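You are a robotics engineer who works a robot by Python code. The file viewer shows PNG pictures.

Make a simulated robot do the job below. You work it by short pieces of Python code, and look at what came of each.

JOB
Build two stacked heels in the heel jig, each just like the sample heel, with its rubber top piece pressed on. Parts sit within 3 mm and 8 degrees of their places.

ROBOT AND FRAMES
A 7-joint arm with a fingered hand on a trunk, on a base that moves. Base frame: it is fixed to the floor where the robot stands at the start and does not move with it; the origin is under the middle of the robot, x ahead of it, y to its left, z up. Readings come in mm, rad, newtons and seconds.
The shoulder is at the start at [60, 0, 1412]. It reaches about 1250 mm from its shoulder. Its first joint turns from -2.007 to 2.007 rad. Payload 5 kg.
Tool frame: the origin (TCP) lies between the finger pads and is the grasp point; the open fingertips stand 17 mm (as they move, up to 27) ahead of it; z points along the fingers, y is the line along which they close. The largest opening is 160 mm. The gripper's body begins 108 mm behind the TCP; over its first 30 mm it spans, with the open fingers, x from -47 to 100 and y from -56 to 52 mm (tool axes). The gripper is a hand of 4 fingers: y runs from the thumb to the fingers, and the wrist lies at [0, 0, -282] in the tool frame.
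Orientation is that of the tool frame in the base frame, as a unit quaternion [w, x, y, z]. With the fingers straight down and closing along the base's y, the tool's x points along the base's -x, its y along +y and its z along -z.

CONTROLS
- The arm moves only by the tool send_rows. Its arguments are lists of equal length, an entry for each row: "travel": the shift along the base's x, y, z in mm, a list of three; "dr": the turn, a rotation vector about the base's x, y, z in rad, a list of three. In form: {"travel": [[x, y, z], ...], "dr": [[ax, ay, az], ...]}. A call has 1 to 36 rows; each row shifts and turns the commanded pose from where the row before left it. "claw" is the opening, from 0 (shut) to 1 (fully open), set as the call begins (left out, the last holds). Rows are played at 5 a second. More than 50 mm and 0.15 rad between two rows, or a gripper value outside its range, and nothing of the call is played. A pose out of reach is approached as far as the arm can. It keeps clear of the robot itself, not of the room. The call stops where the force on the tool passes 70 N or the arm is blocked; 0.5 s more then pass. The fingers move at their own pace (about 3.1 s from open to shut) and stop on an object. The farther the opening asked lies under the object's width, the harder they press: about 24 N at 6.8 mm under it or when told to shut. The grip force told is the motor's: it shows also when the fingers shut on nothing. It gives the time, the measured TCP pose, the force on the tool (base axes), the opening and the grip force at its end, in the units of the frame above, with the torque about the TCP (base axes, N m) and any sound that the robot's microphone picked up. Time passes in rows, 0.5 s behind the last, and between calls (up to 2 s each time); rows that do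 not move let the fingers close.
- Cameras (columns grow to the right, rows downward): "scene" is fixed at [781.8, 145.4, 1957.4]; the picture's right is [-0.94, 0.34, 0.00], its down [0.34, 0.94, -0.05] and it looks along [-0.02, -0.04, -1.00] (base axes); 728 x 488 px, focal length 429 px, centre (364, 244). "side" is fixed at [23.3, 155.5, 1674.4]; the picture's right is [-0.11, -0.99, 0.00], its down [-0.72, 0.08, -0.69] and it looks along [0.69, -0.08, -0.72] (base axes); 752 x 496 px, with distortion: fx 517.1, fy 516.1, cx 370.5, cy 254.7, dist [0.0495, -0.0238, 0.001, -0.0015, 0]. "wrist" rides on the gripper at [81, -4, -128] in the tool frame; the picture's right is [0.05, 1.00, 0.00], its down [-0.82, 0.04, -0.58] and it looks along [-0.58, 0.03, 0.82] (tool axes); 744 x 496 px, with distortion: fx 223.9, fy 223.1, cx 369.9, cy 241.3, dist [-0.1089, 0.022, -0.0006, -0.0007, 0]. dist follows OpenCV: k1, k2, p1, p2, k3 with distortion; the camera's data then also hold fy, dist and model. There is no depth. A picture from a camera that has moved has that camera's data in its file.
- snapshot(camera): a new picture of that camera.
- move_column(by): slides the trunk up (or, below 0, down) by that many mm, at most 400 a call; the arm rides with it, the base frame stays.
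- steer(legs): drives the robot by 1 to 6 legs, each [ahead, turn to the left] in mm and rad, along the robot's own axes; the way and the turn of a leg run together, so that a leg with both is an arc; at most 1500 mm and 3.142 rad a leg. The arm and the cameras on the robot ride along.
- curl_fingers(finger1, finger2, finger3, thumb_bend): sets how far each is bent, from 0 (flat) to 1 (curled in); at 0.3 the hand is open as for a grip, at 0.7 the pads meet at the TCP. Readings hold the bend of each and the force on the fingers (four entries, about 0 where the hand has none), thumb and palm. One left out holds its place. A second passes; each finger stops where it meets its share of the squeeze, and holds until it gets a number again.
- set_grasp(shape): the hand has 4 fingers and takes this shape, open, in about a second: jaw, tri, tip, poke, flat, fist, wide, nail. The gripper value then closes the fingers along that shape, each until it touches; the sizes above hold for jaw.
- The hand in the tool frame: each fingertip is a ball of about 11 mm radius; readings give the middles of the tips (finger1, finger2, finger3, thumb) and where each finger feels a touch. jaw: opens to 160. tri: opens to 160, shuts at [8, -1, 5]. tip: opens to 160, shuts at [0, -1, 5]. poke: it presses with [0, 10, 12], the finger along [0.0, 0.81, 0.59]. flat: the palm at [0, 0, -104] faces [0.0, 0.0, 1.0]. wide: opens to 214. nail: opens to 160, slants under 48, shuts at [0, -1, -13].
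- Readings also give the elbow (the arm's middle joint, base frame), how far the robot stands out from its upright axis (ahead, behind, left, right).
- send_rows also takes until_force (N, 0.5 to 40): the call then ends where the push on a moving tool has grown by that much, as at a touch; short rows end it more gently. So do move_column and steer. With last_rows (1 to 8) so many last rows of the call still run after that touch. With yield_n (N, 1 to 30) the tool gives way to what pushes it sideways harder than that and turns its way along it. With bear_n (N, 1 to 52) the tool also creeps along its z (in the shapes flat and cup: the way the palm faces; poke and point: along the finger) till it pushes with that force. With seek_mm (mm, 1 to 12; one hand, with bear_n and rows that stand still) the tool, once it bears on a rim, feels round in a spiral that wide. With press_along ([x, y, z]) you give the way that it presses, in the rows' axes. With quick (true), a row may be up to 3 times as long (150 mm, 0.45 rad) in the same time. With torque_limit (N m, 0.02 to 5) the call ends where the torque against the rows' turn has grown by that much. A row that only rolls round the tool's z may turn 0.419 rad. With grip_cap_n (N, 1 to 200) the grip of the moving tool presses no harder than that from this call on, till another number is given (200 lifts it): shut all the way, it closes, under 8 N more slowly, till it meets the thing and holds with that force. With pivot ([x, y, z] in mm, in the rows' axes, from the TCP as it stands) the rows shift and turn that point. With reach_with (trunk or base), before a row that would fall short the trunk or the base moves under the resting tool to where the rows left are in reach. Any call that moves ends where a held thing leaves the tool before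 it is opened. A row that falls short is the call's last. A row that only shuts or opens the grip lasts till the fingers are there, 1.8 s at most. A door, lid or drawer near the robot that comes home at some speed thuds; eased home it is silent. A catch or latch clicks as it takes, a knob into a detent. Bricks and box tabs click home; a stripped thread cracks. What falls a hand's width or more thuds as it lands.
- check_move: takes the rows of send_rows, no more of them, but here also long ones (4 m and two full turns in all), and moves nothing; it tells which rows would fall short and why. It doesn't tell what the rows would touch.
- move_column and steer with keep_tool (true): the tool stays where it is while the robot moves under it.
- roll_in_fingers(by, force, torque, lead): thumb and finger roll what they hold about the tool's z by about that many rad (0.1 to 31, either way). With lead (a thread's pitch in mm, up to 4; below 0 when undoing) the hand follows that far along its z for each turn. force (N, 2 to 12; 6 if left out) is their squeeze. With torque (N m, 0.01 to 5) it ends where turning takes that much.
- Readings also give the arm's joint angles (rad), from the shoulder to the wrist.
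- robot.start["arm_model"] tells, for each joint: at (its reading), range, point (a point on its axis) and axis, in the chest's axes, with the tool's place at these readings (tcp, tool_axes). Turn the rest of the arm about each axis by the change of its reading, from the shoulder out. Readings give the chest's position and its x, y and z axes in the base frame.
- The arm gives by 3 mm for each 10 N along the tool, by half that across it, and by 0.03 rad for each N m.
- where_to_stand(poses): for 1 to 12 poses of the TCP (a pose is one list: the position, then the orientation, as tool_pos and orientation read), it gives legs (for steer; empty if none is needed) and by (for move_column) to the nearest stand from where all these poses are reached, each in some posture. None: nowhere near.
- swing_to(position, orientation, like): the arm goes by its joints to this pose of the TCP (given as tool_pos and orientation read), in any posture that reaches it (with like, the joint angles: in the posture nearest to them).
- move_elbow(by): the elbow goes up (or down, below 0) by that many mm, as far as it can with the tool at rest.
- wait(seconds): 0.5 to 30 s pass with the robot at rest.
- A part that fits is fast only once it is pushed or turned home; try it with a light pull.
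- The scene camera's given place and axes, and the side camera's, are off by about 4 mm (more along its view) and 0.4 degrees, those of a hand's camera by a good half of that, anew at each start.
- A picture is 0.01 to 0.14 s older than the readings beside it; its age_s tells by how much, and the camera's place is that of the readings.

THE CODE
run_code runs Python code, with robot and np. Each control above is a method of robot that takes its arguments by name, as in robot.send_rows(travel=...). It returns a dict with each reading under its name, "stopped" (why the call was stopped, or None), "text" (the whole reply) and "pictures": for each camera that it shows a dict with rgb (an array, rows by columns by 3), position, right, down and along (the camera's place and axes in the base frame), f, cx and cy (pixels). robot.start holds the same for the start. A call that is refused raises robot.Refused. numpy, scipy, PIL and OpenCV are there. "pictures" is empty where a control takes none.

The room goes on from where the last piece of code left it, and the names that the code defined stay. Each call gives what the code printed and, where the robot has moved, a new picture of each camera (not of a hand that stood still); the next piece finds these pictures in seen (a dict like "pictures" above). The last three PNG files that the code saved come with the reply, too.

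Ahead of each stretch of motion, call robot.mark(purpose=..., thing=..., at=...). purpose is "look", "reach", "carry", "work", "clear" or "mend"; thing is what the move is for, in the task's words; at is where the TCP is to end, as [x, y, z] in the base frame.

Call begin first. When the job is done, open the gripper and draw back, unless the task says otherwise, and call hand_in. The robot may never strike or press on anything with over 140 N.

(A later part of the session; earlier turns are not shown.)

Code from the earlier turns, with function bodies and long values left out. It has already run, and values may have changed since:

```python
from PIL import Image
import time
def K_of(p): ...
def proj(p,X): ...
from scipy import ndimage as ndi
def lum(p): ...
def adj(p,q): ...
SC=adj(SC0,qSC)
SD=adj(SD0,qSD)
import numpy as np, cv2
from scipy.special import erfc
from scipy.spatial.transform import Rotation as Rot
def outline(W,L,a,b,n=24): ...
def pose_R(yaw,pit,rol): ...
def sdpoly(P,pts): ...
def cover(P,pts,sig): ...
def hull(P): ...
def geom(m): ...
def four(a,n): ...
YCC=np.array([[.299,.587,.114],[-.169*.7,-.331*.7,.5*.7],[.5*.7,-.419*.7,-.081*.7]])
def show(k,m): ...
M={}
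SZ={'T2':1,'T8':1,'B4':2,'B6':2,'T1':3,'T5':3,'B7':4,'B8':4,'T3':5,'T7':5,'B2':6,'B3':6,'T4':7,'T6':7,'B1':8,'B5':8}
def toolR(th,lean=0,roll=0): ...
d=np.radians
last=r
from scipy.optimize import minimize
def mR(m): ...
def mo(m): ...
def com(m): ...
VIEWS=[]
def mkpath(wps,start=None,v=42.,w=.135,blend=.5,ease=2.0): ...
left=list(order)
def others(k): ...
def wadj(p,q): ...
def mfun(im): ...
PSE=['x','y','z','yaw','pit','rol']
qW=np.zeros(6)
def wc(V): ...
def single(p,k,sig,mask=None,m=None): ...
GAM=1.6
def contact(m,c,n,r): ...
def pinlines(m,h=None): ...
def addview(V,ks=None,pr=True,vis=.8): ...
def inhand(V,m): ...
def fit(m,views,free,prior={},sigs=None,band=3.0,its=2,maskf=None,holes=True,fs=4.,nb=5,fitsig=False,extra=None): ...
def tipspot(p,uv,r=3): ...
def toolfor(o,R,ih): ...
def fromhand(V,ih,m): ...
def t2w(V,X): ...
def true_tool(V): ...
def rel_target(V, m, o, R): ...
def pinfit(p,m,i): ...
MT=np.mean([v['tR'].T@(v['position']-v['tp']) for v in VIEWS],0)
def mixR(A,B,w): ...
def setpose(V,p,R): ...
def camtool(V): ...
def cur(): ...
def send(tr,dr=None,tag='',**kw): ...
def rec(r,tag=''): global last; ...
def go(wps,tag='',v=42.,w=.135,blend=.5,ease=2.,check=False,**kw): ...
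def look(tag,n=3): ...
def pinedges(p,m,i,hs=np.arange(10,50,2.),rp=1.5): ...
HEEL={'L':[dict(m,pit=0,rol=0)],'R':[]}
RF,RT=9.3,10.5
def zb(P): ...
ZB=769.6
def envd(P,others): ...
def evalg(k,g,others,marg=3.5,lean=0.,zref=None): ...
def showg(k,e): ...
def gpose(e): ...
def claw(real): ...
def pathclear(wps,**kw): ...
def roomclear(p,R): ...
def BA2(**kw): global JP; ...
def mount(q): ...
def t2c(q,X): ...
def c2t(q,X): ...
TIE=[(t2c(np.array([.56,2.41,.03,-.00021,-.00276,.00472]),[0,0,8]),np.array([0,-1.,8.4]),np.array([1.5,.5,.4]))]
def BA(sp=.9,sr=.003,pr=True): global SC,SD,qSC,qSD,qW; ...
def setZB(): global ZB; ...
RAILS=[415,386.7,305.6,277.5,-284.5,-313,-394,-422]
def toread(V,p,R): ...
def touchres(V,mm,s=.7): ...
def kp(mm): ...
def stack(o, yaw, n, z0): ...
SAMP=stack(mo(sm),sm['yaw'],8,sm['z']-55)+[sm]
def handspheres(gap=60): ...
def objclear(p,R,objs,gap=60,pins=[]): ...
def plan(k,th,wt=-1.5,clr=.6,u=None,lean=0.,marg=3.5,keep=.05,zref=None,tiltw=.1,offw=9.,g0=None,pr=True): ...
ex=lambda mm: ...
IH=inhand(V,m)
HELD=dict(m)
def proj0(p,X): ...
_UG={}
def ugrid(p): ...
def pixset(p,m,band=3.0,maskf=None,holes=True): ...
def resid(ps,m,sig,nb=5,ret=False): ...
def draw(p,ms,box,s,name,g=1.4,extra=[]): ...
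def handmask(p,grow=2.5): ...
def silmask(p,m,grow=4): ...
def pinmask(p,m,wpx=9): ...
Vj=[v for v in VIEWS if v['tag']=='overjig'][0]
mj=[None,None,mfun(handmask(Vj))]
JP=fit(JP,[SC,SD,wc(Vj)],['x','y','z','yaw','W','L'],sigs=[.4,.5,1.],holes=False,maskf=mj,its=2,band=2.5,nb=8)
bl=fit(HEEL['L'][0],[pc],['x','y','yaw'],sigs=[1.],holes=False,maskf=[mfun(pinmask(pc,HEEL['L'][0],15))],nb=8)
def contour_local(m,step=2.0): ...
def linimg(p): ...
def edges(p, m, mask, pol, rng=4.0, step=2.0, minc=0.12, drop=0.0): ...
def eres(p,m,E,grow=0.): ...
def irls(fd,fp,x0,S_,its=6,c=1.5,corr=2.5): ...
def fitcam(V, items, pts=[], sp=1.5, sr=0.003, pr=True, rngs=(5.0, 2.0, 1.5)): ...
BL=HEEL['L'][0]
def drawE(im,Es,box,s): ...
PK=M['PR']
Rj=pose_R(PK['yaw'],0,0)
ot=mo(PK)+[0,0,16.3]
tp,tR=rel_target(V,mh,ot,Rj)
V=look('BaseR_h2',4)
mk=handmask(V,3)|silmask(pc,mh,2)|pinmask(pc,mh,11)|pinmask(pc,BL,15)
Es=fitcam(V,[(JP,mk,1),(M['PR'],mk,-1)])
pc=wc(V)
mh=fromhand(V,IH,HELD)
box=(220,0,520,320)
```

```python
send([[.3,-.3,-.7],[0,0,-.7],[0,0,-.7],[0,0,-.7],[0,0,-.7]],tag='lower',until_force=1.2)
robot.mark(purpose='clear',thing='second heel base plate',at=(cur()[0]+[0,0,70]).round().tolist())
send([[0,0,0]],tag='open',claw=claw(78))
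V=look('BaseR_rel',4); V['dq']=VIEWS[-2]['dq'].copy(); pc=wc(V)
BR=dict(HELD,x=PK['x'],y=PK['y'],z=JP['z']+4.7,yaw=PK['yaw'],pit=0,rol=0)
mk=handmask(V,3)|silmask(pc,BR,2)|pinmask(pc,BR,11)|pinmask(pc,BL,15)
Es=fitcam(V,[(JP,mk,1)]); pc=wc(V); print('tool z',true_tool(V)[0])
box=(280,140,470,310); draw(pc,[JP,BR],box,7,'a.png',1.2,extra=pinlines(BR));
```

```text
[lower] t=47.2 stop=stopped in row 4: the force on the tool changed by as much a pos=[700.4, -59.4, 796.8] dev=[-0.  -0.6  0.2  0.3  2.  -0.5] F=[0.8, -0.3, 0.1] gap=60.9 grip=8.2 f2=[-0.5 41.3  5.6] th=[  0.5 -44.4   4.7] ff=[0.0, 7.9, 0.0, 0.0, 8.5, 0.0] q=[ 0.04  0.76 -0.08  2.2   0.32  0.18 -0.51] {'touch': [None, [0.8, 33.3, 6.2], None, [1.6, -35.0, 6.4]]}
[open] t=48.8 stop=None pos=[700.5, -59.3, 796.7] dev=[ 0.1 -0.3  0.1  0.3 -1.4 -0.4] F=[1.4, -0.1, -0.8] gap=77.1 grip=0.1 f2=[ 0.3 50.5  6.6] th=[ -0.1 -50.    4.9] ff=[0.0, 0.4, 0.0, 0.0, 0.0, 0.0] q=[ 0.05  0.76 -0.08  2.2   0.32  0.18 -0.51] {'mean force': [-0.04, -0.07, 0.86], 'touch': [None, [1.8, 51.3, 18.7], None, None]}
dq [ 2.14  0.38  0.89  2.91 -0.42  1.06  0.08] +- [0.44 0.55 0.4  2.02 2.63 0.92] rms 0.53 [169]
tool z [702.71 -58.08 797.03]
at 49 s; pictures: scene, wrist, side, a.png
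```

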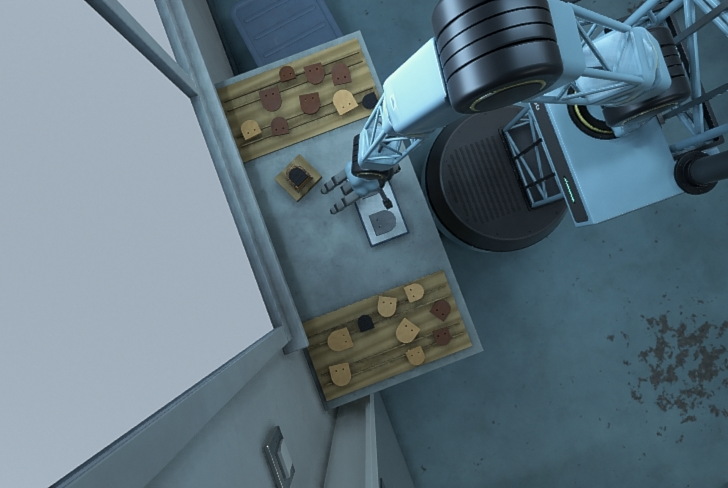

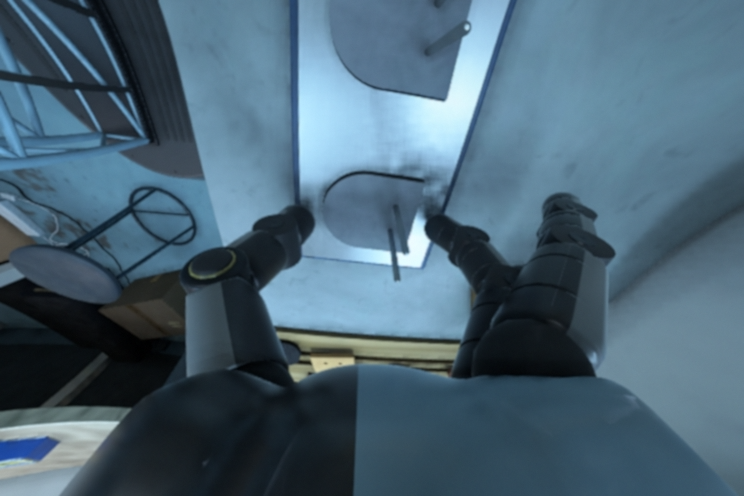

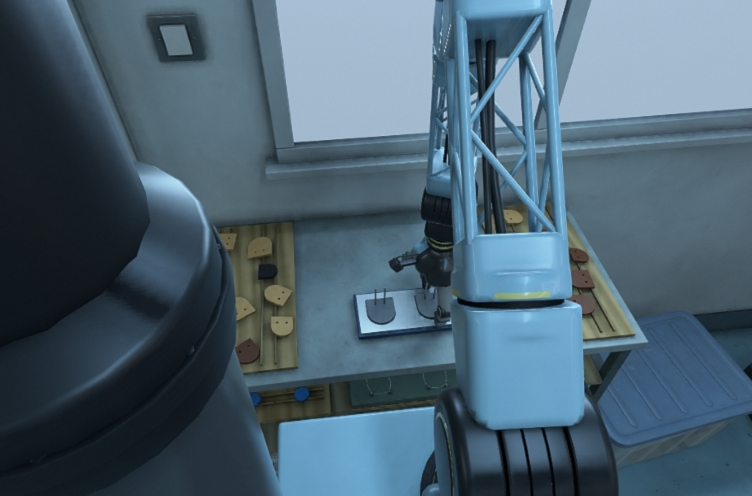

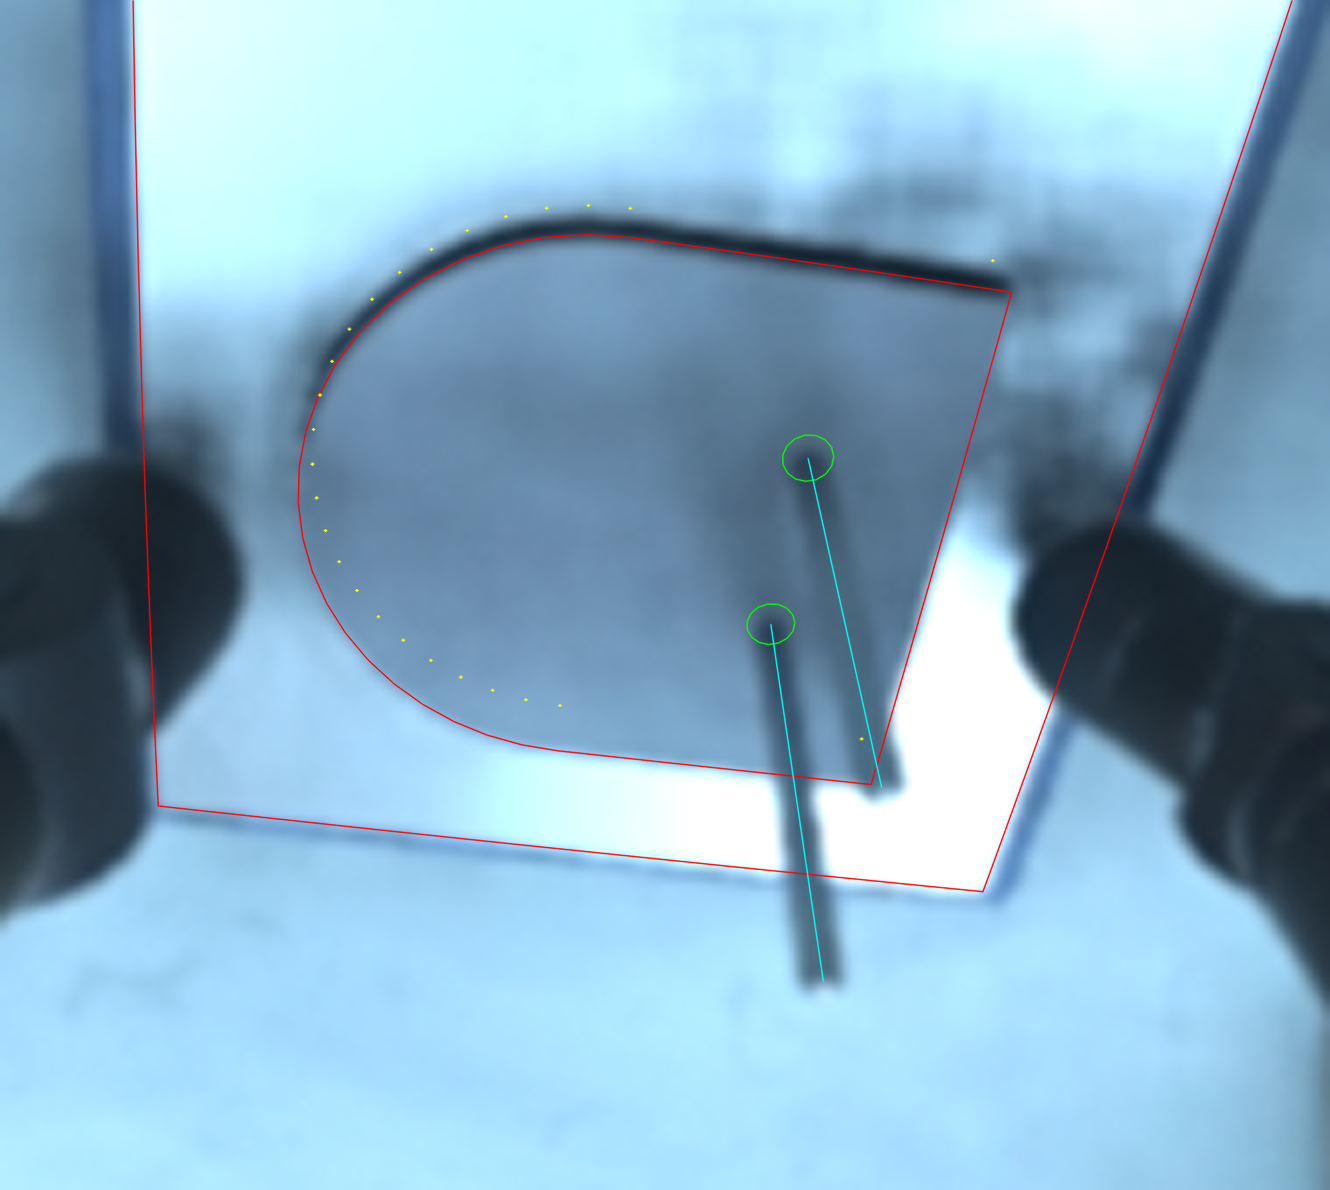

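```python
BR['y']-=.3; HEEL['R']=[BR]
def evalg(k,g,others,marg=3.,lean=0.,zref=None):
    m=M[k]; R=mR(m); c=mo(m)+R@np.array(g[:3]); n=R@np.array([np.cos(g[3])*np.cos(g[4]),np.sin(g[3])*np.cos(g[4]),np.sin(g[4])])
    z=-R[:,2] if zref is None else np.array(zref,float); z=z-n*(z@n); z/=np.linalg.norm(z)
    Rt=np.c_[np.cross(n,z),n,z]@Rot.from_euler('Y',d(lean)).as_matrix(); x=Rt[:,0]; z=Rt[:,2]
    b1,p1,s1=contact(m,c+z,n,RF); b2,p2,s2=contact(m,c-.8*z,-n,RT); ln=(p1-p2)/max(np.linalg.norm(p1-p2),1e-6)
    a1=np.degrees(np.arccos(np.clip((b1-p1)@ln/RF,-1,1))); a2=np.degrees(np.arccos(np.clip(-(b2-p2)@ln/RT,-1,1)))
    P=np.array([b1,b2]+[b1+1*n+11.3*z+x*s for s in(-4.5,0,4.5)]+[b2-3.5*n+12.9*z+x*s for s in(-6,0,6)]+[b1+n*9-z*11,b2-n*9-z*13]); sg=np.array([1,-1,1,1,1,-1,-1,-1,1,-1])
    rr=np.tile([RF,RT,1,1,1,1,1,1,11,12],2); P=np.r_[P,P+np.outer(sg,n)*marg]
    cl={a:(v-rr).min() for a,v in envd(P,others).items()}
    e=com(m)-p1; off=np.linalg.norm((e-ln*(e@ln))[:2])
    w=[((b-mo(m))@R)[2] for b in (b1,b2)]; low=((P[:10]-mo(m))@R[:,2]-rr[:10]); low=[low[sg>0].min(),low[sg<0].min()]
    return dict(b1=b1,b2=b2,n=n,z=z,R=Rt,c=c+n*(s1-s2)/2,ang=(a1,a2),cl=cl,off=off,w=w,low=low,gap=s1+s2,g=np.array(g),p1=p1,p2=p2)
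VERT=[0,0,-1]
def plan(k,th,wt=-1.5,clr=.6,u=None,v=0,lean=0.,marg=3.,keep=.02,zref=VERT,tiltw=.1,offw=12.,g0=None,pr=True):
    yv=toolR(d(th))[:,1]; l=yv@mR(M[k]); a=np.arctan2(l[1],l[0]); oth=others(k)
    g0=np.array(g0 if g0 is not None else [u if u is not None else (10 if abs(np.cos(a))>.7 else 6),v,1,a,0],float); sc=np.array([3,3,1,.1,.05])
    def cost(x):
        e=evalg(k,g0+x*sc,oth,marg,lean,zref)
        return (max(e['ang'])/9)**2+.3*(min(e['ang'])/9)**2+sum((20 if a=='board' else 8)*max(0,(0.05 if a=='board' else clr)-v)**2 for a,v in e['cl'].items())+(e['off']/offw)**2+sum((wt-w)**2*.1 for w in e['w'])+(e['g'][4]/tiltw)**2+keep*(x[3]**2+x[0]**2+x[1]**2)
    s=minimize(cost,np.zeros(5),method='Nelder-Mead',options=dict(initial_simplex=np.r_[np.zeros((1,5)),np.eye(5)],maxfev=450,xatol=.02,fatol=.003))
    e=evalg(k,g0+s.x*sc,oth,marg,lean,zref); e['cost']=s.fun
    if pr: showp(k,e)
    return e
def showp(k,e):
    p,R=gpose(e); th=np.degrees(np.arctan2(R[1,0],R[0,0])); rc=roomclear(p,R); rc['sample']=objclear(p,R,SAMP,e['gap']+7)
    g=e['g']; print(k,f"cost {e.get('cost',0):.1f} th {th:.0f} jig {(th-np.degrees(M[k]['yaw'])+181+90)%360-90:.0f} uvw",g[:3].round(1),'dir',np.degrees(g[3:]).round(0),'ang',np.round(e['ang']),'w',np.round(e['w'],1),f"off {e['off']:.0f} gap {e['gap']:.1f}",{a:round(float(v),1) for a,v in e['cl'].items() if v<2},{a:round(float(v)) for a,v in rc.items() if v<25})
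def best(k,th,**kw):
    lw=abs(np.cos(d(th)-M[k]['yaw']))<.7
    es=[plan(k,th,pr=False,**kw,**a) for a in([dict(v=-8),dict(v=0),dict(v=8)] if lw else [dict(u=-8),dict(u=4),dict(u=15)])]
    e=min(es,key=lambda e:e['cost']); showp(k,e); return e
t0=time.time(); sv=list(left); left[:]=sorted(SZ,key=SZ.get)+['RubL','RubR']; full=list(left)
for i,k in enumerate(full):
    left[:]=[a for a in full if a==k or a not in SZ or (k in SZ and SZ[a]>=SZ[k])] if k in SZ else ['RubL','RubR']
    for j in range(4): best(k,np.degrees(M[k]['yaw'])+90*j)
left[:]=full; print(time.time()-t0)
```

```text
4. 47.] w [-3.7  7.8] off 0 gap 59.8 {'board': -0.2, 'rail': 0.6} {}
B6 cost 4.9 th -89 jig 12 uvw [21.2  7.3  1.1] dir [101.  -0.] ang [12. 13.] w [-0.  2.] off 8 gap 55.0 {'board': -0.0, 'rail': 0.7} {}
B6 cost 32.0 th -27 jig 74 uvw [ 6.5 -1.5  3.3] dir [162.   7.] ang [43.  7.] w [ 6.2 -2. ] off 2 gap 59.6 {'board': -0.2, 'rail': 0.6, 'B7': 0.8} {}
T1 cost 1.2 th 86 jig 183 uvw [12.3  0.2  0.1] dir [-88.  -0.] ang [3. 6.] w [-1.1  1.2] off 1 gap 53.6 {'board': 0.1, 'rail': 0.8} {'wall': -65}
T1 cost 0.9 th 174 jig -89 uvw [13.1  0.7  0.1] dir [ 0. -0.] ang [1. 4.] w [-0.9  0.9] off 1 gap 58.7 {'board': 0.0} {'wall': 12}
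T1 cost 1.0 th -93 jig 4 uvw [14.3  1.   0.3] dir [93.  1.] ang [4. 4.] w [-0.2  0.5] off 3 gap 53.6 {'board': 0.0, 'rail': 0.6} {'sill': 23, 'wall': -17}
T1 cost 0.7 th -8 jig 90 uvw [12.4  0.   0.1] dir [-181.    0.] ang [1. 3.] w [-0.6  0.7] off 0 gap 58.7 {'board': 0.0} {'wall': -29}
T5 cost 28.0 th 30 jig 177 uvw [18.8 -7.3  5.4] dir [-95.   2.] ang [34. 29.] w [5.2 5.1] off 7 gap 50.3 {'board': -0.1, 'rail': 0.5, 'T4': 0.4} {}
T5 cost 9.1 th 90 jig 237 uvw [10.9  9.4  2.4] dir [-34.  -0.] ang [11. 19.] w [1.2 3.3] off 6 gap 67.3 {'board': -0.1} {}
T5 cost 24.4 th -118 jig 29 uvw [15.8 -3.   3.8] dir [117.  -2.] ang [33. 33.] w [1.5 5.6] off 1 gap 57.3 {'board': 0.0, 'rail': 0.6} {}
T5 cost 8.2 th -87 jig 60 uvw [12.5 10.   2.2] dir [148.   1.] ang [11. 18.] w [1.8 2.5] off 8 gap 66.9 {'board': -0.1} {}
B7 cost 2.4 th 90 jig 186 uvw [10.6  3.8  0.4] dir [-85.  -1.] ang [ 6. 10.] w [-0.9  1.5] off 1 gap 51.5 {'board': 0.0, 'B8': 0.6, 'B5': 0.6} {}
B7 cost 1.8 th 176 jig -89 uvw [12.6  0.6  0.3] dir [-0. -1.] ang [1. 8.] w [-1.2  1.7] off 1 gap 55.9 {'board': 0.0} {}
B7 cost 1.9 th -89 jig 7 uvw [7.7 0.4 0.5] dir [96.  1.] ang [8. 8.] w [0.1 0.6] off 2 gap 51.7 {'board': 0.1, 'B8': 0.6, 'B5': 0.6} {}
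B7 cost 0.7 th -6 jig 89 uvw [ 9.8 -0.7  0.4] dir [-182.    1.] ang [1. 2.] w [0.  0.4] off 0 gap 56.0 {'board': 0.0} {}
B8 cost 6.3 th -87 jig 190 uvw [13.4 -2.3  2.2] dir [-81.   2.] ang [15. 15.] w [2.3 1.7] off 2 gap 51.6 {'board': -0.0, 'rail': 0.6, 'B7': 0.6} {}
B8 cost 39.1 th -36 jig 242 uvw [-0.1 18.2  5.7] dir [-29.  -2.] ang [23. 44.] w [2.8 7.3] off 9 gap 60.2 {'board': -0.2, 'rail': 0.5} {}
B8 cost 10.3 th 91 jig 9 uvw [13.9 -0.2  2.3] dir [97. -1.] ang [ 9. 22.] w [0.3 4. ] off 3 gap 51.0 {'board': -0.1, 'rail': 0.5, 'B7': 0.5} {}
B8 cost 86.8 th 158 jig 76 uvw [ 23.4 -15.2   0.3] dir [164.   8.] ang [44. 22.] w [ 6.5 -2.1] off 8 gap 49.8 {'board': -0.9, 'rail': -1.4} {}
T3 cost 1.9 th 70 jig 188 uvw [16.6 -1.5  0.2] dir [-83.   3.] ang [7. 7.] w [ 0.9 -1. ] off 6 gap 48.8 {'board': 0.1, 'rail': 1.8} {}
T3 cost 33.1 th 145 jig 263 uvw [ 5.7 16.4  3.3] dir [-9. -5.] ang [32. 40.] w [-1.2  6.6] off 14 gap 50.8 {'board': -0.1, 'rail': 0.5} {}
T3 cost 3.7 th -107 jig 11 uvw [16.5  0.8  0.1] dir [100.  -2.] ang [11. 11.] w [-2.2  2.2] off 6 gap 48.8 {'board': 0.0, 'rail': 0.6} {}
T3 cost 22.8 th -31 jig 87 uvw [10.9 14.7  1.6] dir [175.   7.] ang [31. 30.] w [ 4.9 -2.1] off 13 gap 50.4 {'board': -0.1, 'rail': 0.5} {}
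T7 cost 3.1 th -87 jig 177 uvw [-11.3   1.9  -1.2] dir [-94.   1.] ang [5. 5.] w [-1.9 -0.7] off 19 gap 49.3 {'board': 1.9, 'rail': 0.6} {'sill': 0, 'wall': -25, 'frame': 0}
T7 cost 19.3 th -14 jig 249 uvw [ 30.6 -34.8   7.2] dir [-21.   5.] ang [ 1. 20.] w [6.2 2.8] off 18 gap 41.1 {'board': -0.1} {'sill': 0, 'wall': -11, 'frame': 9}
T7 cost 4.6 th 91 jig -6 uvw [10.4  2.2  1.2] dir [83. -0.] ang [ 7. 15.] w [0.2 2.1] off 2 gap 49.4 {'board': -0.0, 'rail': 0.6} {'sill': 0, 'wall': -74, 'frame': 0}
T7 cost 16.7 th -114 jig 149 uvw [-0.1  0.1  2.3] dir [-122.   -1.] ang [ 6. 30.] w [0.8 3.6] off 5 gap 58.2 {'board': -0.0} {'sill': 0, 'wall': -28, 'frame': 0}
B2 cost 56.8 th -139 jig 186 uvw [-6.  -9.8  7.5] dir [-85.   1.] ang [48. 45.] w [6.9 7.3] off 14 gap 41.1 {'board': -0.4, 'rail': 0.6} {}
B2 cost 52.9 th -102 jig 223 uvw [ 18.6 -14.    7.4] dir [-48.   0.] ang [45. 47.] w [6.5 7.7] off 1 gap 52.9 {'board': -0.2} {}
B2 cost 60.6 th 72 jig 37 uvw [ 13.3 -15.5   7.2] dir [126.  -0.] ang [40. 53.] w [5.9 8.1] off 4 gap 51.5 {'board': -0.3} {}
B2 cost 51.3 th 93 jig 59 uvw [18.7  1.7  6.8] dir [148.   0.] ang [40. 47.] w [6.  7.6] off 7 gap 53.1 {'board': -0.3} {}
B3 cost 0.8 th -96 jig 184 uvw [ 6.6 -0.6 -0. ] dir [-87.   1.] ang [4. 4.] w [-0.7  0.4] off 1 gap 47.0 {'board': 0.0, 'rail': 0.6} {}
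B3 cost 0.5 th -8 jig -89 uvw [12.   0.2 -0. ] dir [0. 0.] ang [0. 0.] w [-0.8  0.4] off 0 gap 50.7 {'board': 0.0} {'sill': 0}
B3 cost 1.0 th 84 jig 4 uvw [ 7.8 -1.5 -0.1] dir [93. -0.] ang [4. 5.] w [-1.2  0.9] off 0 gap 47.0 {'board': 0.0, 'rail': 0.6} {'wall': 3}
B3 cost 0.7 th 173 jig 93 uvw [10.7  0.3 -0. ] dir [-178.   -0.] ang [3. 3.] w [-1.1  0.8] off 0 gap 50.7 {'board': 0.0} {'sample': -10}
T4 cost 6.3 th 91 jig 177 uvw [5.8 0.4 1.7] dir [-94.  -1.] ang [ 6. 17.] w [0.1 3. ] off 0 gap 44.5 {'board': -0.0, 'rail': 0.6} {}
T4 cost 33.6 th -140 jig -54 uvw [1.1 9.5 4.2] dir [35.  4.] ang [40. 40.] w [5.2 2.6] off 6 gap 42.1 {'board': -0.0, 'rail': 0.5} {}
T4 cost 3.9 th -89 jig -3 uvw [ 5.5 -2.6  1.6] dir [86.  1.] ang [10. 11.] w [1.3 1.8] off 0 gap 44.6 {'board': -0.0, 'rail': 0.5} {}
T4 cost 29.7 th 53 jig 139 uvw [24.5 21.9  5.6] dir [228.  -8.] ang [ 8. 37.] w [-5.   6.9] off 1 gap 54.2 {'board': -0.0, 'rail': 1.6} {}
T6 cost 46.5 th -175 jig 184 uvw [-8.3  6.3  3.9] dir [-86. -10.] ang [ 6. 49.] w [-3.7  8.5] off 14 gap 41.7 {'board': -0.2, 'rail': 0.5} {}
T6 cost 4.5 th -91 jig 269 uvw [10.7 -4.7  1.8] dir [-3.  1.] ang [12. 11.] w [1.2 2.1] off 3 gap 47.2 {'board': -0.0, 'rail': 1.0} {}
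T6 cost 40.5 th 1 jig 0 uvw [ 0.  -2.5  2.4] dir [89. 10.] ang [46.  4.] w [ 7.  -2.2] off 6 gap 42.2 {'board': -0.2, 'rail': 0.0} {}
T6 cost 6.4 th 87 jig 87 uvw [10.8 -3.7  2. ] dir [176.  -0.] ang [ 7. 17.] w [1.  2.8] off 2 gap 47.2 {'board': -0.0, 'rail': 0.6} {}
B1 cost 1.1 th 88 jig 181 uvw [2.9 2.3 0.3] dir [-90.   0.] ang [2. 5.] w [-0.6  1.1] off 2 gap 42.5 {'board': 0.0, 'rail': 1.3} {}
B1 cost 1.3 th 178 jig -89 uvw [12.5 -0.5  0.2] dir [ 0. -0.] ang [1. 6.] w [-0.9  1.3] off 0 gap 45.2 {'board': 0.0} {}
B1 cost 1.0 th -92 jig 1 uvw [5.3 1.5 0.3] dir [90.  0.] ang [1. 4.] w [-0.5  1. ] off 0 gap 42.5 {'board': 0.0} {}
B1 cost 0.8 th -1 jig 92 uvw [11.3  0.1  0.3] dir [-179.    1.] ang [0. 3.] w [-0.3  0.7] off 0 gap 45.3 {'board': 0.0} {}
B5 cost 3.2 th -90 jig 184 uvw [1.5 1.5 1.1] dir [-87.  -0.] ang [ 5. 12.] w [0.  1.9] off 3 gap 42.5 {'board': 0.0, 'rail': 0.6} {}
B5 cost 27.9 th -35 jig 240 uvw [ 11.  -15.6   4.5] dir [-31.   4.] ang [36. 36.] w [4.6 2.4] off 5 gap 39.9 {'board': -0.1, 'rail': 0.5} {}
B5 cost 2.7 th 88 jig 2 uvw [ 3.8 -3.2  1.3] dir [91.  1.] ang [6. 9.] w [0.9 1.6] off 0 gap 42.4 {'board': 0.0, 'rail': 0.6} {}
B5 cost 12.8 th 155 jig 70 uvw [ 26.5 -34.1   5.8] dir [159.  -6.] ang [8. 1.] w [-0.9  6.6] off 17 gap 36.1 {'board': -0.0, 'rail': 0.7} {}
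RubL cost 0.2 th -91 jig 181 uvw [ 6.7  1.5 -1. ] dir [-90.   1.] ang [1. 1.] w [-1.7 -0.4] off 3 gap 40.5 {'board': 0.2} {}
RubL cost 0.1 th -0 jig -89 uvw [14.3  0.2 -1.1] dir [0. 1.] ang [0. 0.] w [-1.6 -1.2] off 0 gap 42.7 {'board': 0.5} {}
RubL cost 0.2 th 91 jig 2 uvw [ 7.   0.7 -1. ] dir [91.  2.] ang [0. 0.] w [-1.2 -1.1] off 3 gap 40.5 {'board': 0.2} {}
RubL cost 0.2 th -180 jig 92 uvw [13.  -0.3 -0.7] dir [181.   1.] ang [1. 1.] w [-1.3 -0.2] off 0 gap 42.7 {'board': 0.0} {}
RubR cost 24.9 th -26 jig 150 uvw [34.2 16.1  6.2] dir [-121.   -8.] ang [30.  0.] w [-2.6  6.9] off 12 gap 34.2 {'board': 0.6, 'rail': 0.6} {}
RubR cost 8.3 th 90 jig 266 uvw [12.5  2.   1.4] dir [-5. -2.] ang [ 7. 20.] w [-0.4  3.5] off 4 gap 42.4 {'board': -0.1, 'rail': 0.5} {}
RubR cost 26.4 th 150 jig -33 uvw [26.5  2.7  3.5] dir [56.  4.] ang [36. 36.] w [3.4 1.2] off 11 gap 31.7 {'board': -0.1} {}
RubR cost 4.4 th -89 jig 88 uvw [6.6 3.  1.5] dir [-183.    2.] ang [12.  9.] w [1.8 1. ] off 4 gap 42.5 {'board': 0.0, 'rail': 0.5} {}
111.72669792175293
at 49 s; pictures: none, as the robot has not moved
```

```python
G={}
for k in ['T2','T8','B4','B6']:
    left[:]=[a for a in full if a==k or a not in SZ or SZ[a]>=SZ[k]]
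    for j in range(4): G[k,j]=best(k,np.degrees(M[k]['yaw'])+90*j)
left[:]=full
```

```text
T2 cost 51.5 th 1 jig 181 uvw [13.3  0.3  3.7] dir [-90.  -7.] ang [ 1. 55.] w [-2.1  8.8] off 0 gap 54.0 {'board': -0.3, 'rail': 0.4} {'sill': 3, 'wall': 2}
T2 cost 4.0 th 90 jig -89 uvw [8.2 2.  1.4] dir [-0. -0.] ang [ 4. 13.] w [0.2 2.4] off 2 gap 63.8 {'board': -0.0, 'rail': 0.6} {'sill': 0, 'wall': -36}
T2 cost 26.0 th 149 jig -30 uvw [35.9  1.   3.2] dir [59.  5.] ang [34. 34.] w [ 4.5 -0.4] off 14 gap 52.8 {'board': -0.1, 'rail': 0.5} {'sill': 0, 'wall': -20, 'frame': 25}
T2 cost 3.1 th -89 jig 92 uvw [10.3  1.8  1.4] dir [-179.    0.] ang [ 4. 10.] w [0.7 1.8] off 2 gap 63.8 {'board': 0.0, 'rail': 0.5, 'RubL': 1.4} {'sill': 0, 'wall': 10}
T8 cost 1.5 th -84 jig 178 uvw [10.8  4.4  0.5] dir [-93.   1.] ang [3. 6.] w [-0.   0.9] off 3 gap 58.0 {'board': 0.0, 'rail': 0.6, 'RubR': 1.8} {}
T8 cost 1.2 th 9 jig -89 uvw [12.7  1.3  0.3] dir [-0. -0.] ang [2. 6.] w [-0.7  1.2] off 1 gap 64.0 {'board': 0.0, 'B8': 0.8} {}
T8 cost 1.7 th 96 jig -2 uvw [ 9.3 -1.   0.4] dir [87. -0.] ang [4. 7.] w [-0.7  1.2] off 4 gap 58.0 {'board': 0.0, 'rail': 0.6, 'RubR': 1.0} {}
T8 cost 1.1 th -166 jig 96 uvw [9.7 1.3 0.4] dir [185.   0.] ang [5. 5.] w [-0.4  0.9] off 1 gap 63.9 {'board': 0.0, 'B8': 0.7} {}
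B4 cost 4.2 th 90 jig 185 uvw [9.9 2.7 1.6] dir [-86.   1.] ang [ 9. 12.] w [1.2 1.9] off 2 gap 55.7 {'board': 0.0, 'rail': 0.6} {'wall': 8}
B4 cost 36.7 th 144 jig 239 uvw [ 32.2 -19.8   6.2] dir [-32.   3.] ang [40. 39.] w [5.8 3.7] off 3 gap 59.2 {'board': -0.1, 'rail': 0.5} {'sill': 8}
B4 cost 3.9 th -91 jig 5 uvw [-10.5   1.3  -0.7] dir [94.  0.] ang [5. 5.] w [-1.5 -0.1] off 22 gap 55.9 {'board': 0.4, 'rail': 0.6} {}
B4 cost 40.0 th 36 jig 131 uvw [-0.2  8.2  4.2] dir [220.  -1.] ang [44. 44.] w [2.4 6.1] off 9 gap 52.7 {'board': -0.1, 'rail': 0.5} {'sill': 21}
B6 cost 3.8 th 85 jig 187 uvw [19.5 -3.   1.6] dir [-84.   1.] ang [ 9. 10.] w [1.4 1.5] off 6 gap 55.5 {'board': -0.0, 'rail': 0.6} {}
B6 cost 39.6 th 153 jig 254 uvw [14.3 -1.9  2.2] dir [-18.  -7.] ang [ 4. 47.] w [-3.7  7.8] off 0 gap 59.8 {'board': -0.2, 'rail': 0.6} {}
B6 cost 4.9 th -89 jig 12 uvw [21.2  7.3  1.1] dir [101.  -0.] ang [12. 13.] w [-0.  2.] off 8 gap 55.0 {'board': -0.0, 'rail': 0.7} {}
B6 cost 32.0 th -27 jig 74 uvw [ 6.5 -1.5  3.3] dir [162.   7.] ang [43.  7.] w [ 6.2 -2. ] off 2 gap 59.6 {'board': -0.2, 'rail': 0.6, 'B7': 0.8} {}
at 49 s; pictures: none, as the robot has not moved
```

```python
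_resid=resid
def resid(ps,m,sig,nb=5):
    p=ps['p'];pts=ps['pts']
    if 'Y' not in ps:
        v=np.clip(ps['val'],1,255); ref=100.; g=GAM
        ps['Y']=(ref*(v/ref)**g/g)@YCC.T; ps['w']=(np.clip(v@YCC[0],35,255)/ref)**(1-g)*np.array([1,.6,.3,.05])[(v>247).sum(1)]
        ps['Fb']=four(ps['ang'],nb); ps['Ft']=four(ps['ang'],nb if m['t']<1 else max(1,nb//3)); ps['F1']=four(ps['ang'],1); ps['Fs']=four(ps['ang'],2 if nb>5 else 1)
    top,bot,hs,R,o=geom(m); T=proj0(p,top); ct,dt=cover(T,pts,sig)
    if m['t']<1: cs,ds=ct,dt
    else: cs,ds=cover(hull(np.r_[T,proj0(p,bot)]),pts,sig); cs=np.maximum(cs,ct)
    sd=cs-ct
    cols=[(1-cs)[:,None]*ps['Fb'],((1-cs)*np.clip(ds,0,None)/3)[:,None]*ps['F1'],(ct+.4*sd)[:,None]*ps['Ft'],sd[:,None]*ps['Fs'],(ct*np.clip(-dt,0,None)/10)[:,None]*ps['F1']]
    reg=[1e-3]+[3e-2]*(2*nb)+[1e-2]*3+[1e-3]+[.1 if m['t']>1 else .02]*(ps['Ft'].shape[1]-1)+[.3]+[.5]*(ps['Fs'].shape[1]-1)+[1.]*3
    if ps['holes']:
        th=np.linspace(0,2*np.pi,17)[:-1]; C=m.get('rh',2.6)*1.006*(np.outer(np.cos(th),R[:,0])+np.outer(np.sin(th),R[:,1]))
        for h in hs:
            cc=[]
            for dz in(0,m['t']):
                Pp=proj0(p,h+C-dz*R[:,2]); uv=Pp.mean(0); rp=np.linalg.norm(Pp-uv,axis=1).mean()
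                cc.append(0.5*erfc((sdpoly(Pp,pts)[0].max(1)+sig*sig/(2*rp))/(1.41421*sig)))
                if dz==0: e=pts-uv; cols.append(np.exp(-.5*np.sum(e*e,1)/(3*rp+2)**2)[:,None])
            cols+=[cc[0][:,None],(cc[0]*cc[1])[:,None]]; reg+=[.3,1e-3,.05]
    w=ps['w'][:,None]; A=np.concatenate(cols,1)*w; Y=ps['Y']*w; reg=np.array(reg)
    co=np.linalg.solve(A.T@A+np.diag(reg**2),A.T@Y)
    return np.r_[(A@co-Y).ravel(),(reg[:,None]*co).ravel()]
def pfit(m,p,mask,sig,stages=((6,1.6),(3.2,1.),(3.,1.)),holes=True,nb=9,extra=None,free=PSE,mean=None):
    # sig: prior widths for x,y,z,yaw,pit,rol about mean (or m)
    m=dict(m); x0=np.array([(mean or m)[a] for a in free]); x=np.array([m[a] for a in free]); sg=np.array(sig,float)
    S_=np.array([{'yaw':.03,'pit':.05,'rol':.05}.get(a,1.) for a in free]); mk=lambda x:dict(m,**dict(zip(free,x)))
    for band,s in stages:
        ps=pixset(p,mk(x),band,mfun(mask),holes)
        x,sd,r=irls(lambda y:resid(ps,mk(y),s,nb)/2.,lambda y:np.r_[(y-x0)/sg,extra(mk(y)) if extra else []],x,S_,its=5,c=2.,corr=4. if s<1.2 else 6.)
    m=mk(x); m['rms']=float(np.std(r)*2); m['sd']=sd; return m
def delta(a,b): return f"d={np.round(mo(a)-mo(b),1)} {np.round(np.degrees([((a[k]-b[k]+np.pi)%(2*np.pi)-np.pi) for k in PSE[3:]]),1)} rms={a['rms']:.1f} sd={np.round(a['sd']*[1,1,1,57,57,57],2) if len(a['sd'])==6 else a['sd']}"
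def heelobjs(): return HEEL['L']+HEEL['R']
def pathmin(wps,gap=60,skip=(0,0),**kw):
    Y,Rr=mkpath(wps,**kw); Rm=Rr.as_matrix(); n=len(Y)
    c=[(objclear(y,r,SAMP,gap),objclear(y,r,heelobjs(),gap,pins=[HEEL['L'][0],HEEL['R'][0]]),min(v for a,v in roomclear(y,r).items() if a!='sample')) for y,r in zip(Y,Rm)]
    c=np.array(c); print('rows',n-1,'sample',c[:,0].min().round(),'heels',c[:,1].round()[[0,1,2,3,-4,-3,-2,-1]],c[3:-3,1].min().round() if n>7 else '','room',c[:,2].min().round()); return c
def th_of(R): return np.degrees(np.arctan2(R[1,0],R[0,0]))
def turnvia(R0,R1,f,turn=None):
    # orientation a part f of the way, going round by 'turn' degrees
    t0,t1=th_of(R0),th_of(R1); dt=(t1-t0+180)%360-180
    if turn is not None: dt+=360*round((turn-dt)/360)
    Z=lambda a:Rot.from_euler('Z',d(a)).as_matrix()
    return mixR(Z(dt*f)@R0,Z(-dt*(1-f))@R1,f)
k='T8'; e=plan(k,96,zref=None); gp,gR=gpose(e); p,R=cur()
wps=[(p+[0,0,68],R),(gp-gR[:,2]*70,gR),(gp-gR[:,2]*24,gR)]
pathmin(wps,gap=75,blend=.8)
robot.mark(purpose='reach',thing='largest tan lift',at=gp.round().tolist())
go(wps,'to T8',blend=.8,claw=claw(e['gap']+6.5),check=True)
def seepick(k,tag):
    V=look(tag,3); pc=wc(V); m=pfit(M[k],pc,handmask(V),[2.5,2.5,.7,.03,.015,.015],holes=k in SZ); print(k,delta(m,M[k]))
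    draw(pc,[m]+[M[a] for a in others(k)],(220,70,520,300),4,'a.png',1.3); return V,m
V,m=seepick(k,'T8')
```

```text
T8 cost 1.8 th 96 jig -2 uvw [9.1 1.5 0.6] dir [87.  0.] ang [4. 7.] w [-0.4  1.3] off 4 gap 58.0 {'board': 0.0, 'rail': 0.6, 'RubR': 0.9} {}
rows 11 sample 22.0 heels [  5.  11.  18.  20. 169. 184. 180. 177.] 20.0 room 145.0
[to T8] t=51.5 stop=None pos=[689.1, -297.3, 811.7] dev=[-1.6 -0.5 -0.8  3.2 -1.8 -2.4] F=[0.3, 0.9, 0.0] gap=60.5 grip=0.1 f2=[-0.3 41.   6.5] th=[  0.4 -43.2   4.7] ff=[0.0, 0.0, 0.0, 0.0, 0.1, 0.0] q=[ 0.49  0.78 -0.07  2.04  0.18  0.32 -0.82] {}
T8 d=[-2.4 -3.  -1.3] [ 0.6 -0.7  0.5] rms=3.6 sd=[0.03 0.08 0.19 0.11 0.26 0.32]
at 51 s; pictures: scene, wrist, side, a.png
```

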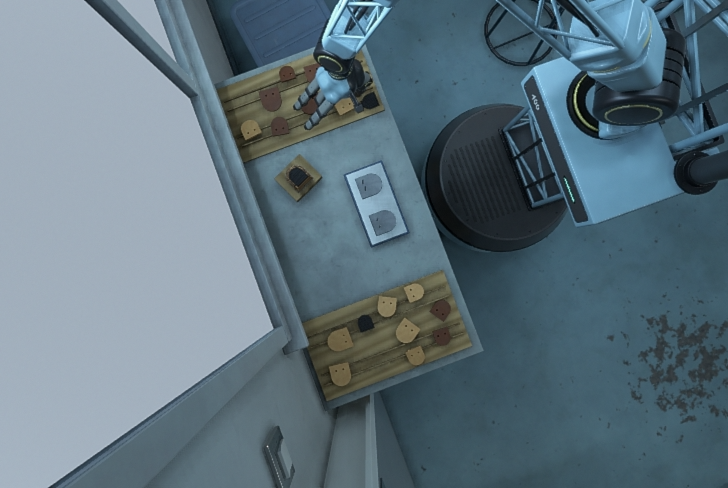

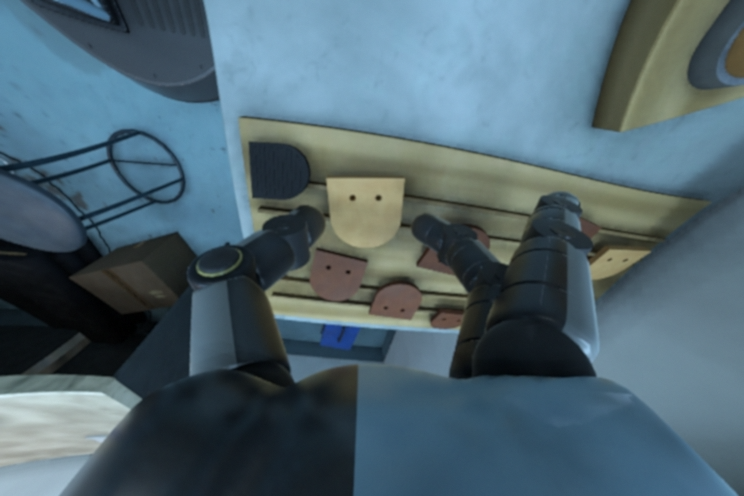

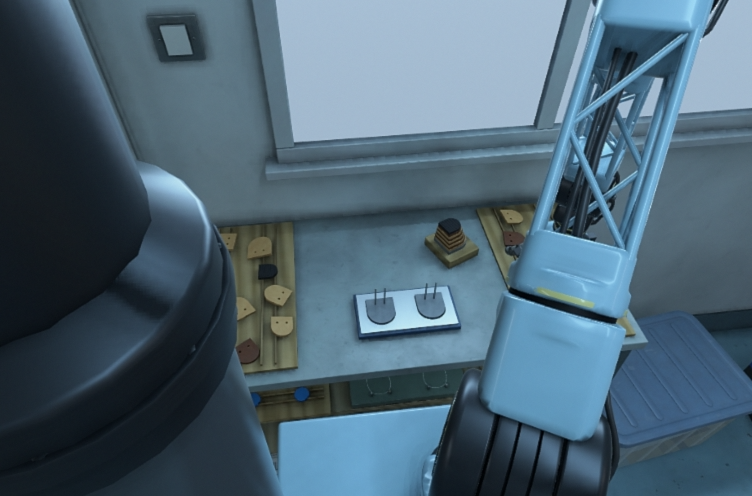

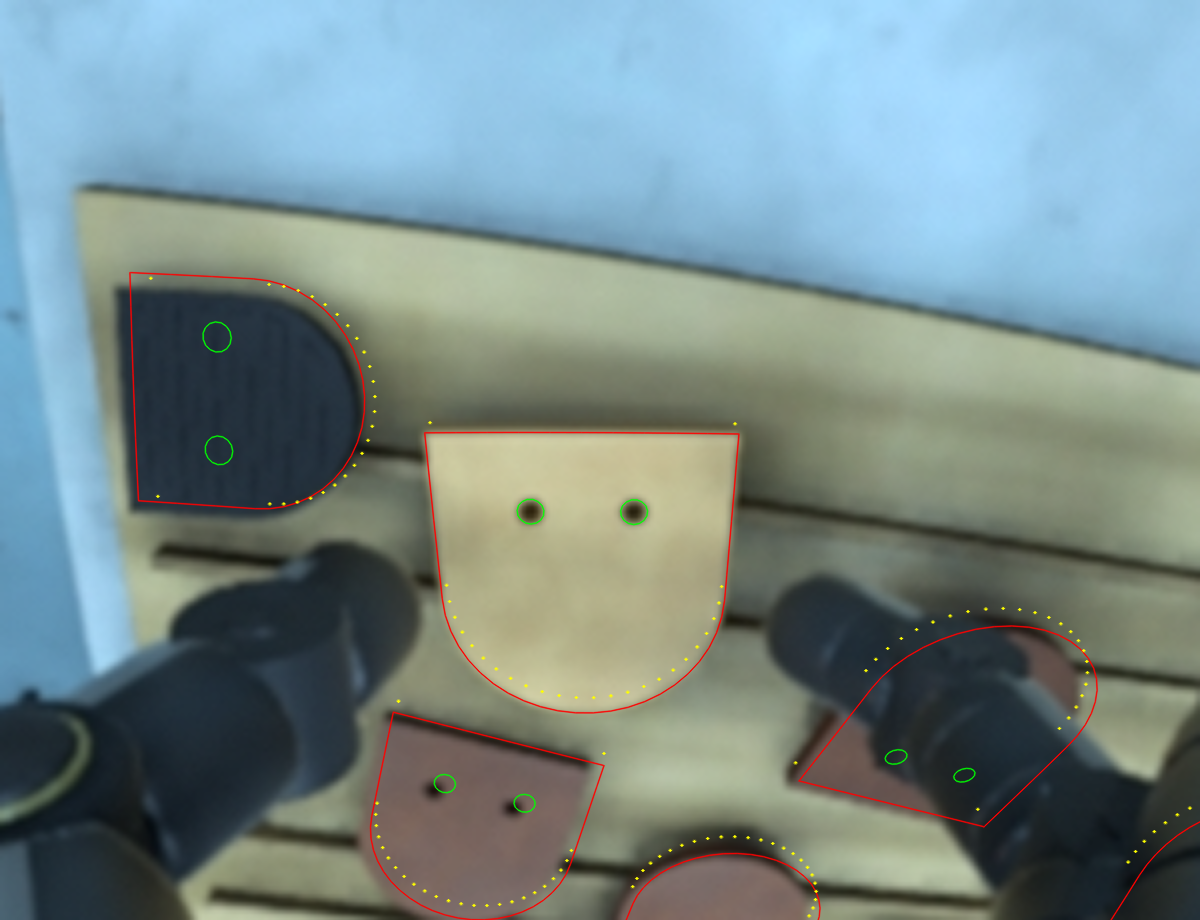

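```python
def single(p,k,sig,mask=None,m=None):
    m=dict(m or M[k]); mask=mask if mask is not None else np.zeros(p['rgb'].shape[:2],np.uint8)
    if k[0]=='P': return fit(m,[p],['x','y','yaw','W','L'],sigs=[sig],its=3,holes=False,maskf=[mfun(mask)])
    return pfit(m,p,mask,[3,3,1.5,.04,.015,.015],holes=k in SZ)
V['dq']=np.array([2.4,3,1.3,0,0,0]); addview(V,['T8','RubR','B8','B7','B5','T7'],vis=.6)
TIE[0]=(TIE[0][0],np.array([2.5,-1.,8.4]),np.array([1.5,.5,.4]))
BA2(); setZB(); print(mount(qW)[0]-MT)
for k_ in('T8','RubR','B8','B7'): show(k_,M[k_])
draw(wc(V),[M[a] for a in left],(220,70,520,340),4,'a.png',1.3,extra=[np.array([[x,y+.0113*(x-600),ZB+7] for x in range(600,1000,20)]) for y in RAILS[4:]]);
```

```text
T8 T8 [ 0.  -0.1 -0.2] [ 0.7 -1.   1. ] 3.7 57.9 64.1
T8 RubR [0.2 0.7 2.1] [0.5 0.8 1. ] 1.6 40.5 42.7
T8 B8 [-0.2  0.1  0.7] [ 0.1 -0.8 -1.1] 3.5 51.3 56.0
T8 B7 [ 0.3 -0.1  1.3] [1.1 1.8 0.3] 4.0 51.3 56.0
qW [ 0.22  1.01 -0.59  1.36 -2.22  5.24] tie [-0.83  1.01 -0.56]
   start [ 0.64 -0.12 -0.2  -0.58 -0.59  2.27] rms 0.22
   BaseL_grip [-0.44 -1.74  0.15 -3.15 -0.17  0.64] rms 0.74
   BaseR [-1.13  0.11 -0.34  0.37  0.01 -0.33] rms 0.14
   drop [-0.59  0.85  0.68  2.38 -0.48  2.61] rms 0.23
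   BaseR2 [-0.68  1.01 -0.27  0.42  0.47  0.93] rms 0.12
   T8 [ 0.75  0.88  0.16  2.79 -1.85 -0.63] rms 0.3
jig shift [-1.45  0.77  0.33]
ZB 769.4 B2 775.5
[-0.48  0.25 -1.06]
T8 x=687.0 y=-287.8 z=782.3 W=57.9 L=64.1 a=15.8 t=5.9 yaw=-80.9 pit=-0.3 rol=0.3 e=1.00 rms=4.9 [0.4 0.5]
RubR x=615.7 y=-277.4 z=782.4 W=40.5 L=42.7 a=15.8 t=8.0 yaw=4.9 pit=-1.0 rol=-17.1 e=1.00 rms=3.7 [0.4 0.5]
B8 x=672.5 y=-369.3 z=778.4 W=51.3 L=56.0 a=15.8 t=5.9 yaw=-96.8 pit=-9.9 rol=2.5 e=1.00 rms=3.9 [0.4 0.5]
B7 x=739.5 y=-415.5 z=782.4 W=51.3 L=56.0 a=15.8 t=5.9 yaw=85.8 pit=-0.7 rol=-0.7 e=1.00 rms=5.6 [0.4 0.5]
at 51 s; pictures: a.png
```

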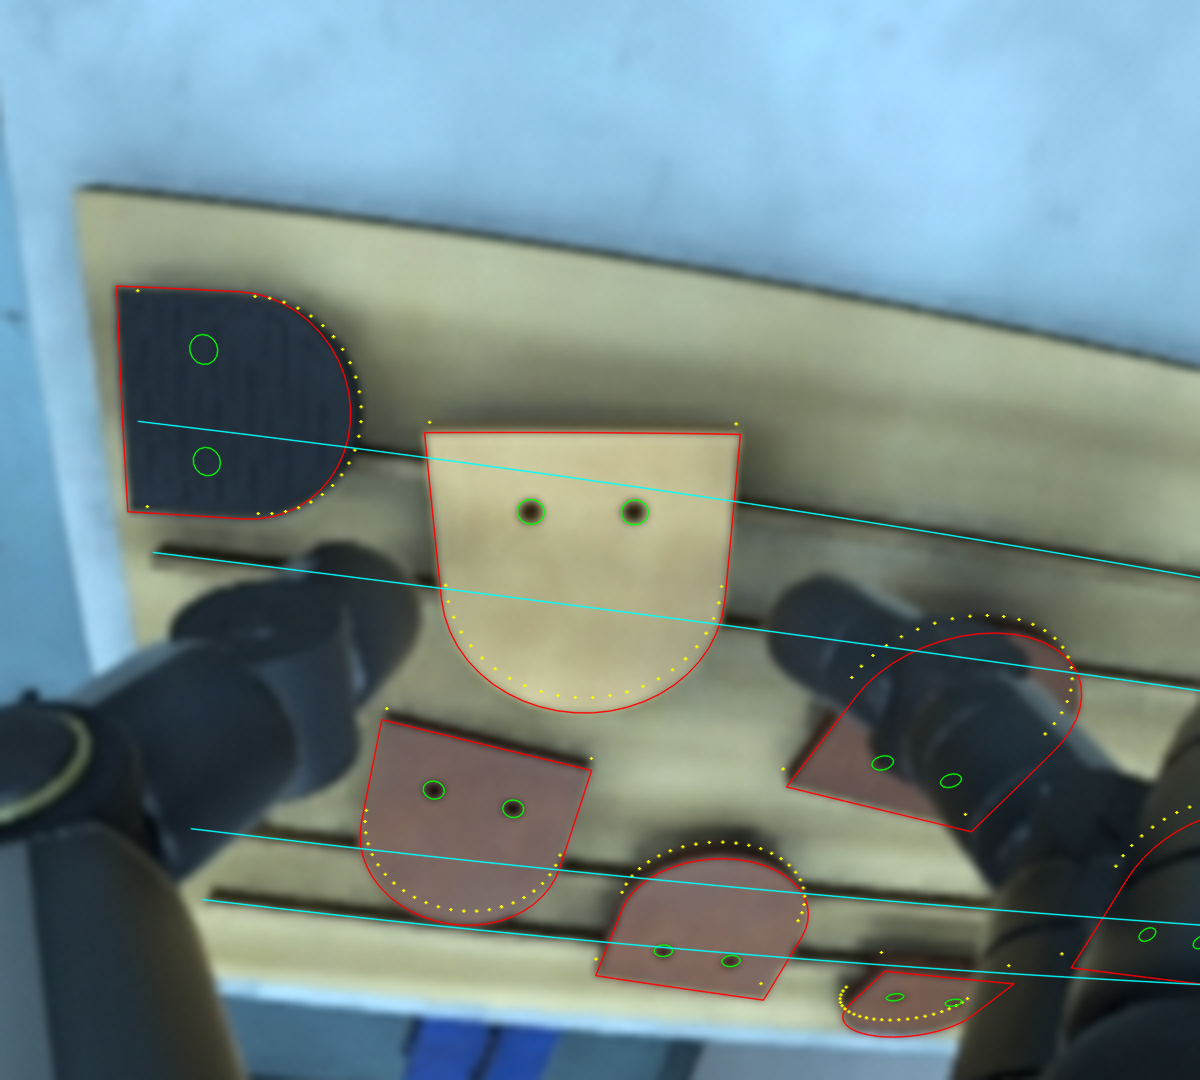

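```python
RAILS=[415,386.7,305.6,277.5,-285.2,-313.6,-394.3,-422.5]
e=plan('T8',96,zref=None,clr=1.2); gp,gR=gpose(e); print(e['b1'],e['b2'])
def grab(V,gp,gR,cap=6,over=1.5,uf=1.5,tag=''):
    tp,tR=toread(V,gp,gR)
    go([(tp+tR[:,2]*-7,tR),(tp+[0,0,-over],tR)],'down '+tag,v=6,ease=.3,blend=.2,until_force=uf)
    z=cur()[0][2]-tp[2]; print('   stopped %.1f mm over the plan'%z)
    if z>2.5: return False
    send([[0,0,0]],tag='close',claw=0,grip_cap_n=cap)
    ft=np.array(last['fingertips']); t=last.get('touch')
    if t and t[1] and t[3]: print('   touch angles',[round(float(np.degrees(np.arctan2(t[i][2]-c,abs(t[i][1]-ft[i][1]))))) for i,c in((1,6.),(3,4.3))])
    return True
ok=grab(V,gp,gR,tag='T8')
def seegrip(k,m0):
    dq=VIEWS[-1].get('dq',np.zeros(6)).copy(); V=look(k+'_grip',3); V['dq']=dq; pc=wc(V)
    m=pfit(m0,pc,handmask(V),[2.5,2.5,1.5,.05,.04,.04],holes=k in SZ); print(k,delta(m,m0)); ih=inhand(V,m); print('   in hand',ih[0],'touch in part',[((t2w(V,V['touch'][i])-mo(m))@mR(m)).round(1) for i in(1,3) if V['touch'] and V['touch'][i]])
    draw(pc,[m],(280,130,470,290),6,'a.png',1.3); return V,m,ih
V,HELD,IH=seegrip('T8',M['T8'])
```

```text
T8 cost 2.5 th 95 jig -3 uvw [10.3 -0.4  0.6] dir [86. -0.] ang [ 5. 10.] w [-0.5  1.6] off 3 gap 58.0 {'board': -0.0, 'rail': 1.2, 'RubR': 1.3} {}
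[ 726.91 -294.71  782.11] [ 649.35 -301.46  783.73]
[down T8] t=53.3 stop=stopped in row 5: the force on the tool changed by as much a pos=[688.4, -299.0, 788.8] dev=[-0.3  0.2 -0.1  1.4 -7.9  1.5] F=[-0.4, -0.3, -0.1] gap=60.3 grip=0.0 f2=[ 0.3 41.   6.4] th=[  0.4 -43.2   4.7] ff=[0.0, 0.7, 0.1, 0.0, 0.0, 0.1] q=[ 0.47  0.83 -0.1   2.03  0.25  0.29 -0.86] {'touch': [None, [8.4, 41.6, 13.7], None, None]}
   stopped 0.8 mm over the plan
[close] t=54.4 stop=None pos=[688.4, -298.7, 788.2] dev=[-0.2  0.4 -0.7  1.  -5.5  1.1] F=[-0.7, -0.5, 0.5] gap=54.2 grip=6.0 f2=[ 0.5 36.9  5.9] th=[  0.  -39.5   4.6] ff=[0.0, 5.1, 0.0, 0.1, 4.5, 0.1] q=[ 0.47  0.83 -0.1   2.03  0.25  0.29 -0.86] {'mean force': [0.2, -0.51, 0.34], 'touch': [None, [0.3, 29.8, 6.5], None, [1.0, -28.5, 7.3]]}
   touch angles [4, 15]
T8 d=[ 0.4  0.2 -0.6] [-0.3 -1.   1.1] rms=2.6 sd=[0.03 0.07 0.14 0.13 0.2  0.34]
   in hand [ 9.94 -1.15  6.82] touch in part [array([11.7, 30.2, -0.4]), array([  7.1, -27.9,  -0.1])]
at 54 s; pictures: scene, wrist, side, a.png
```

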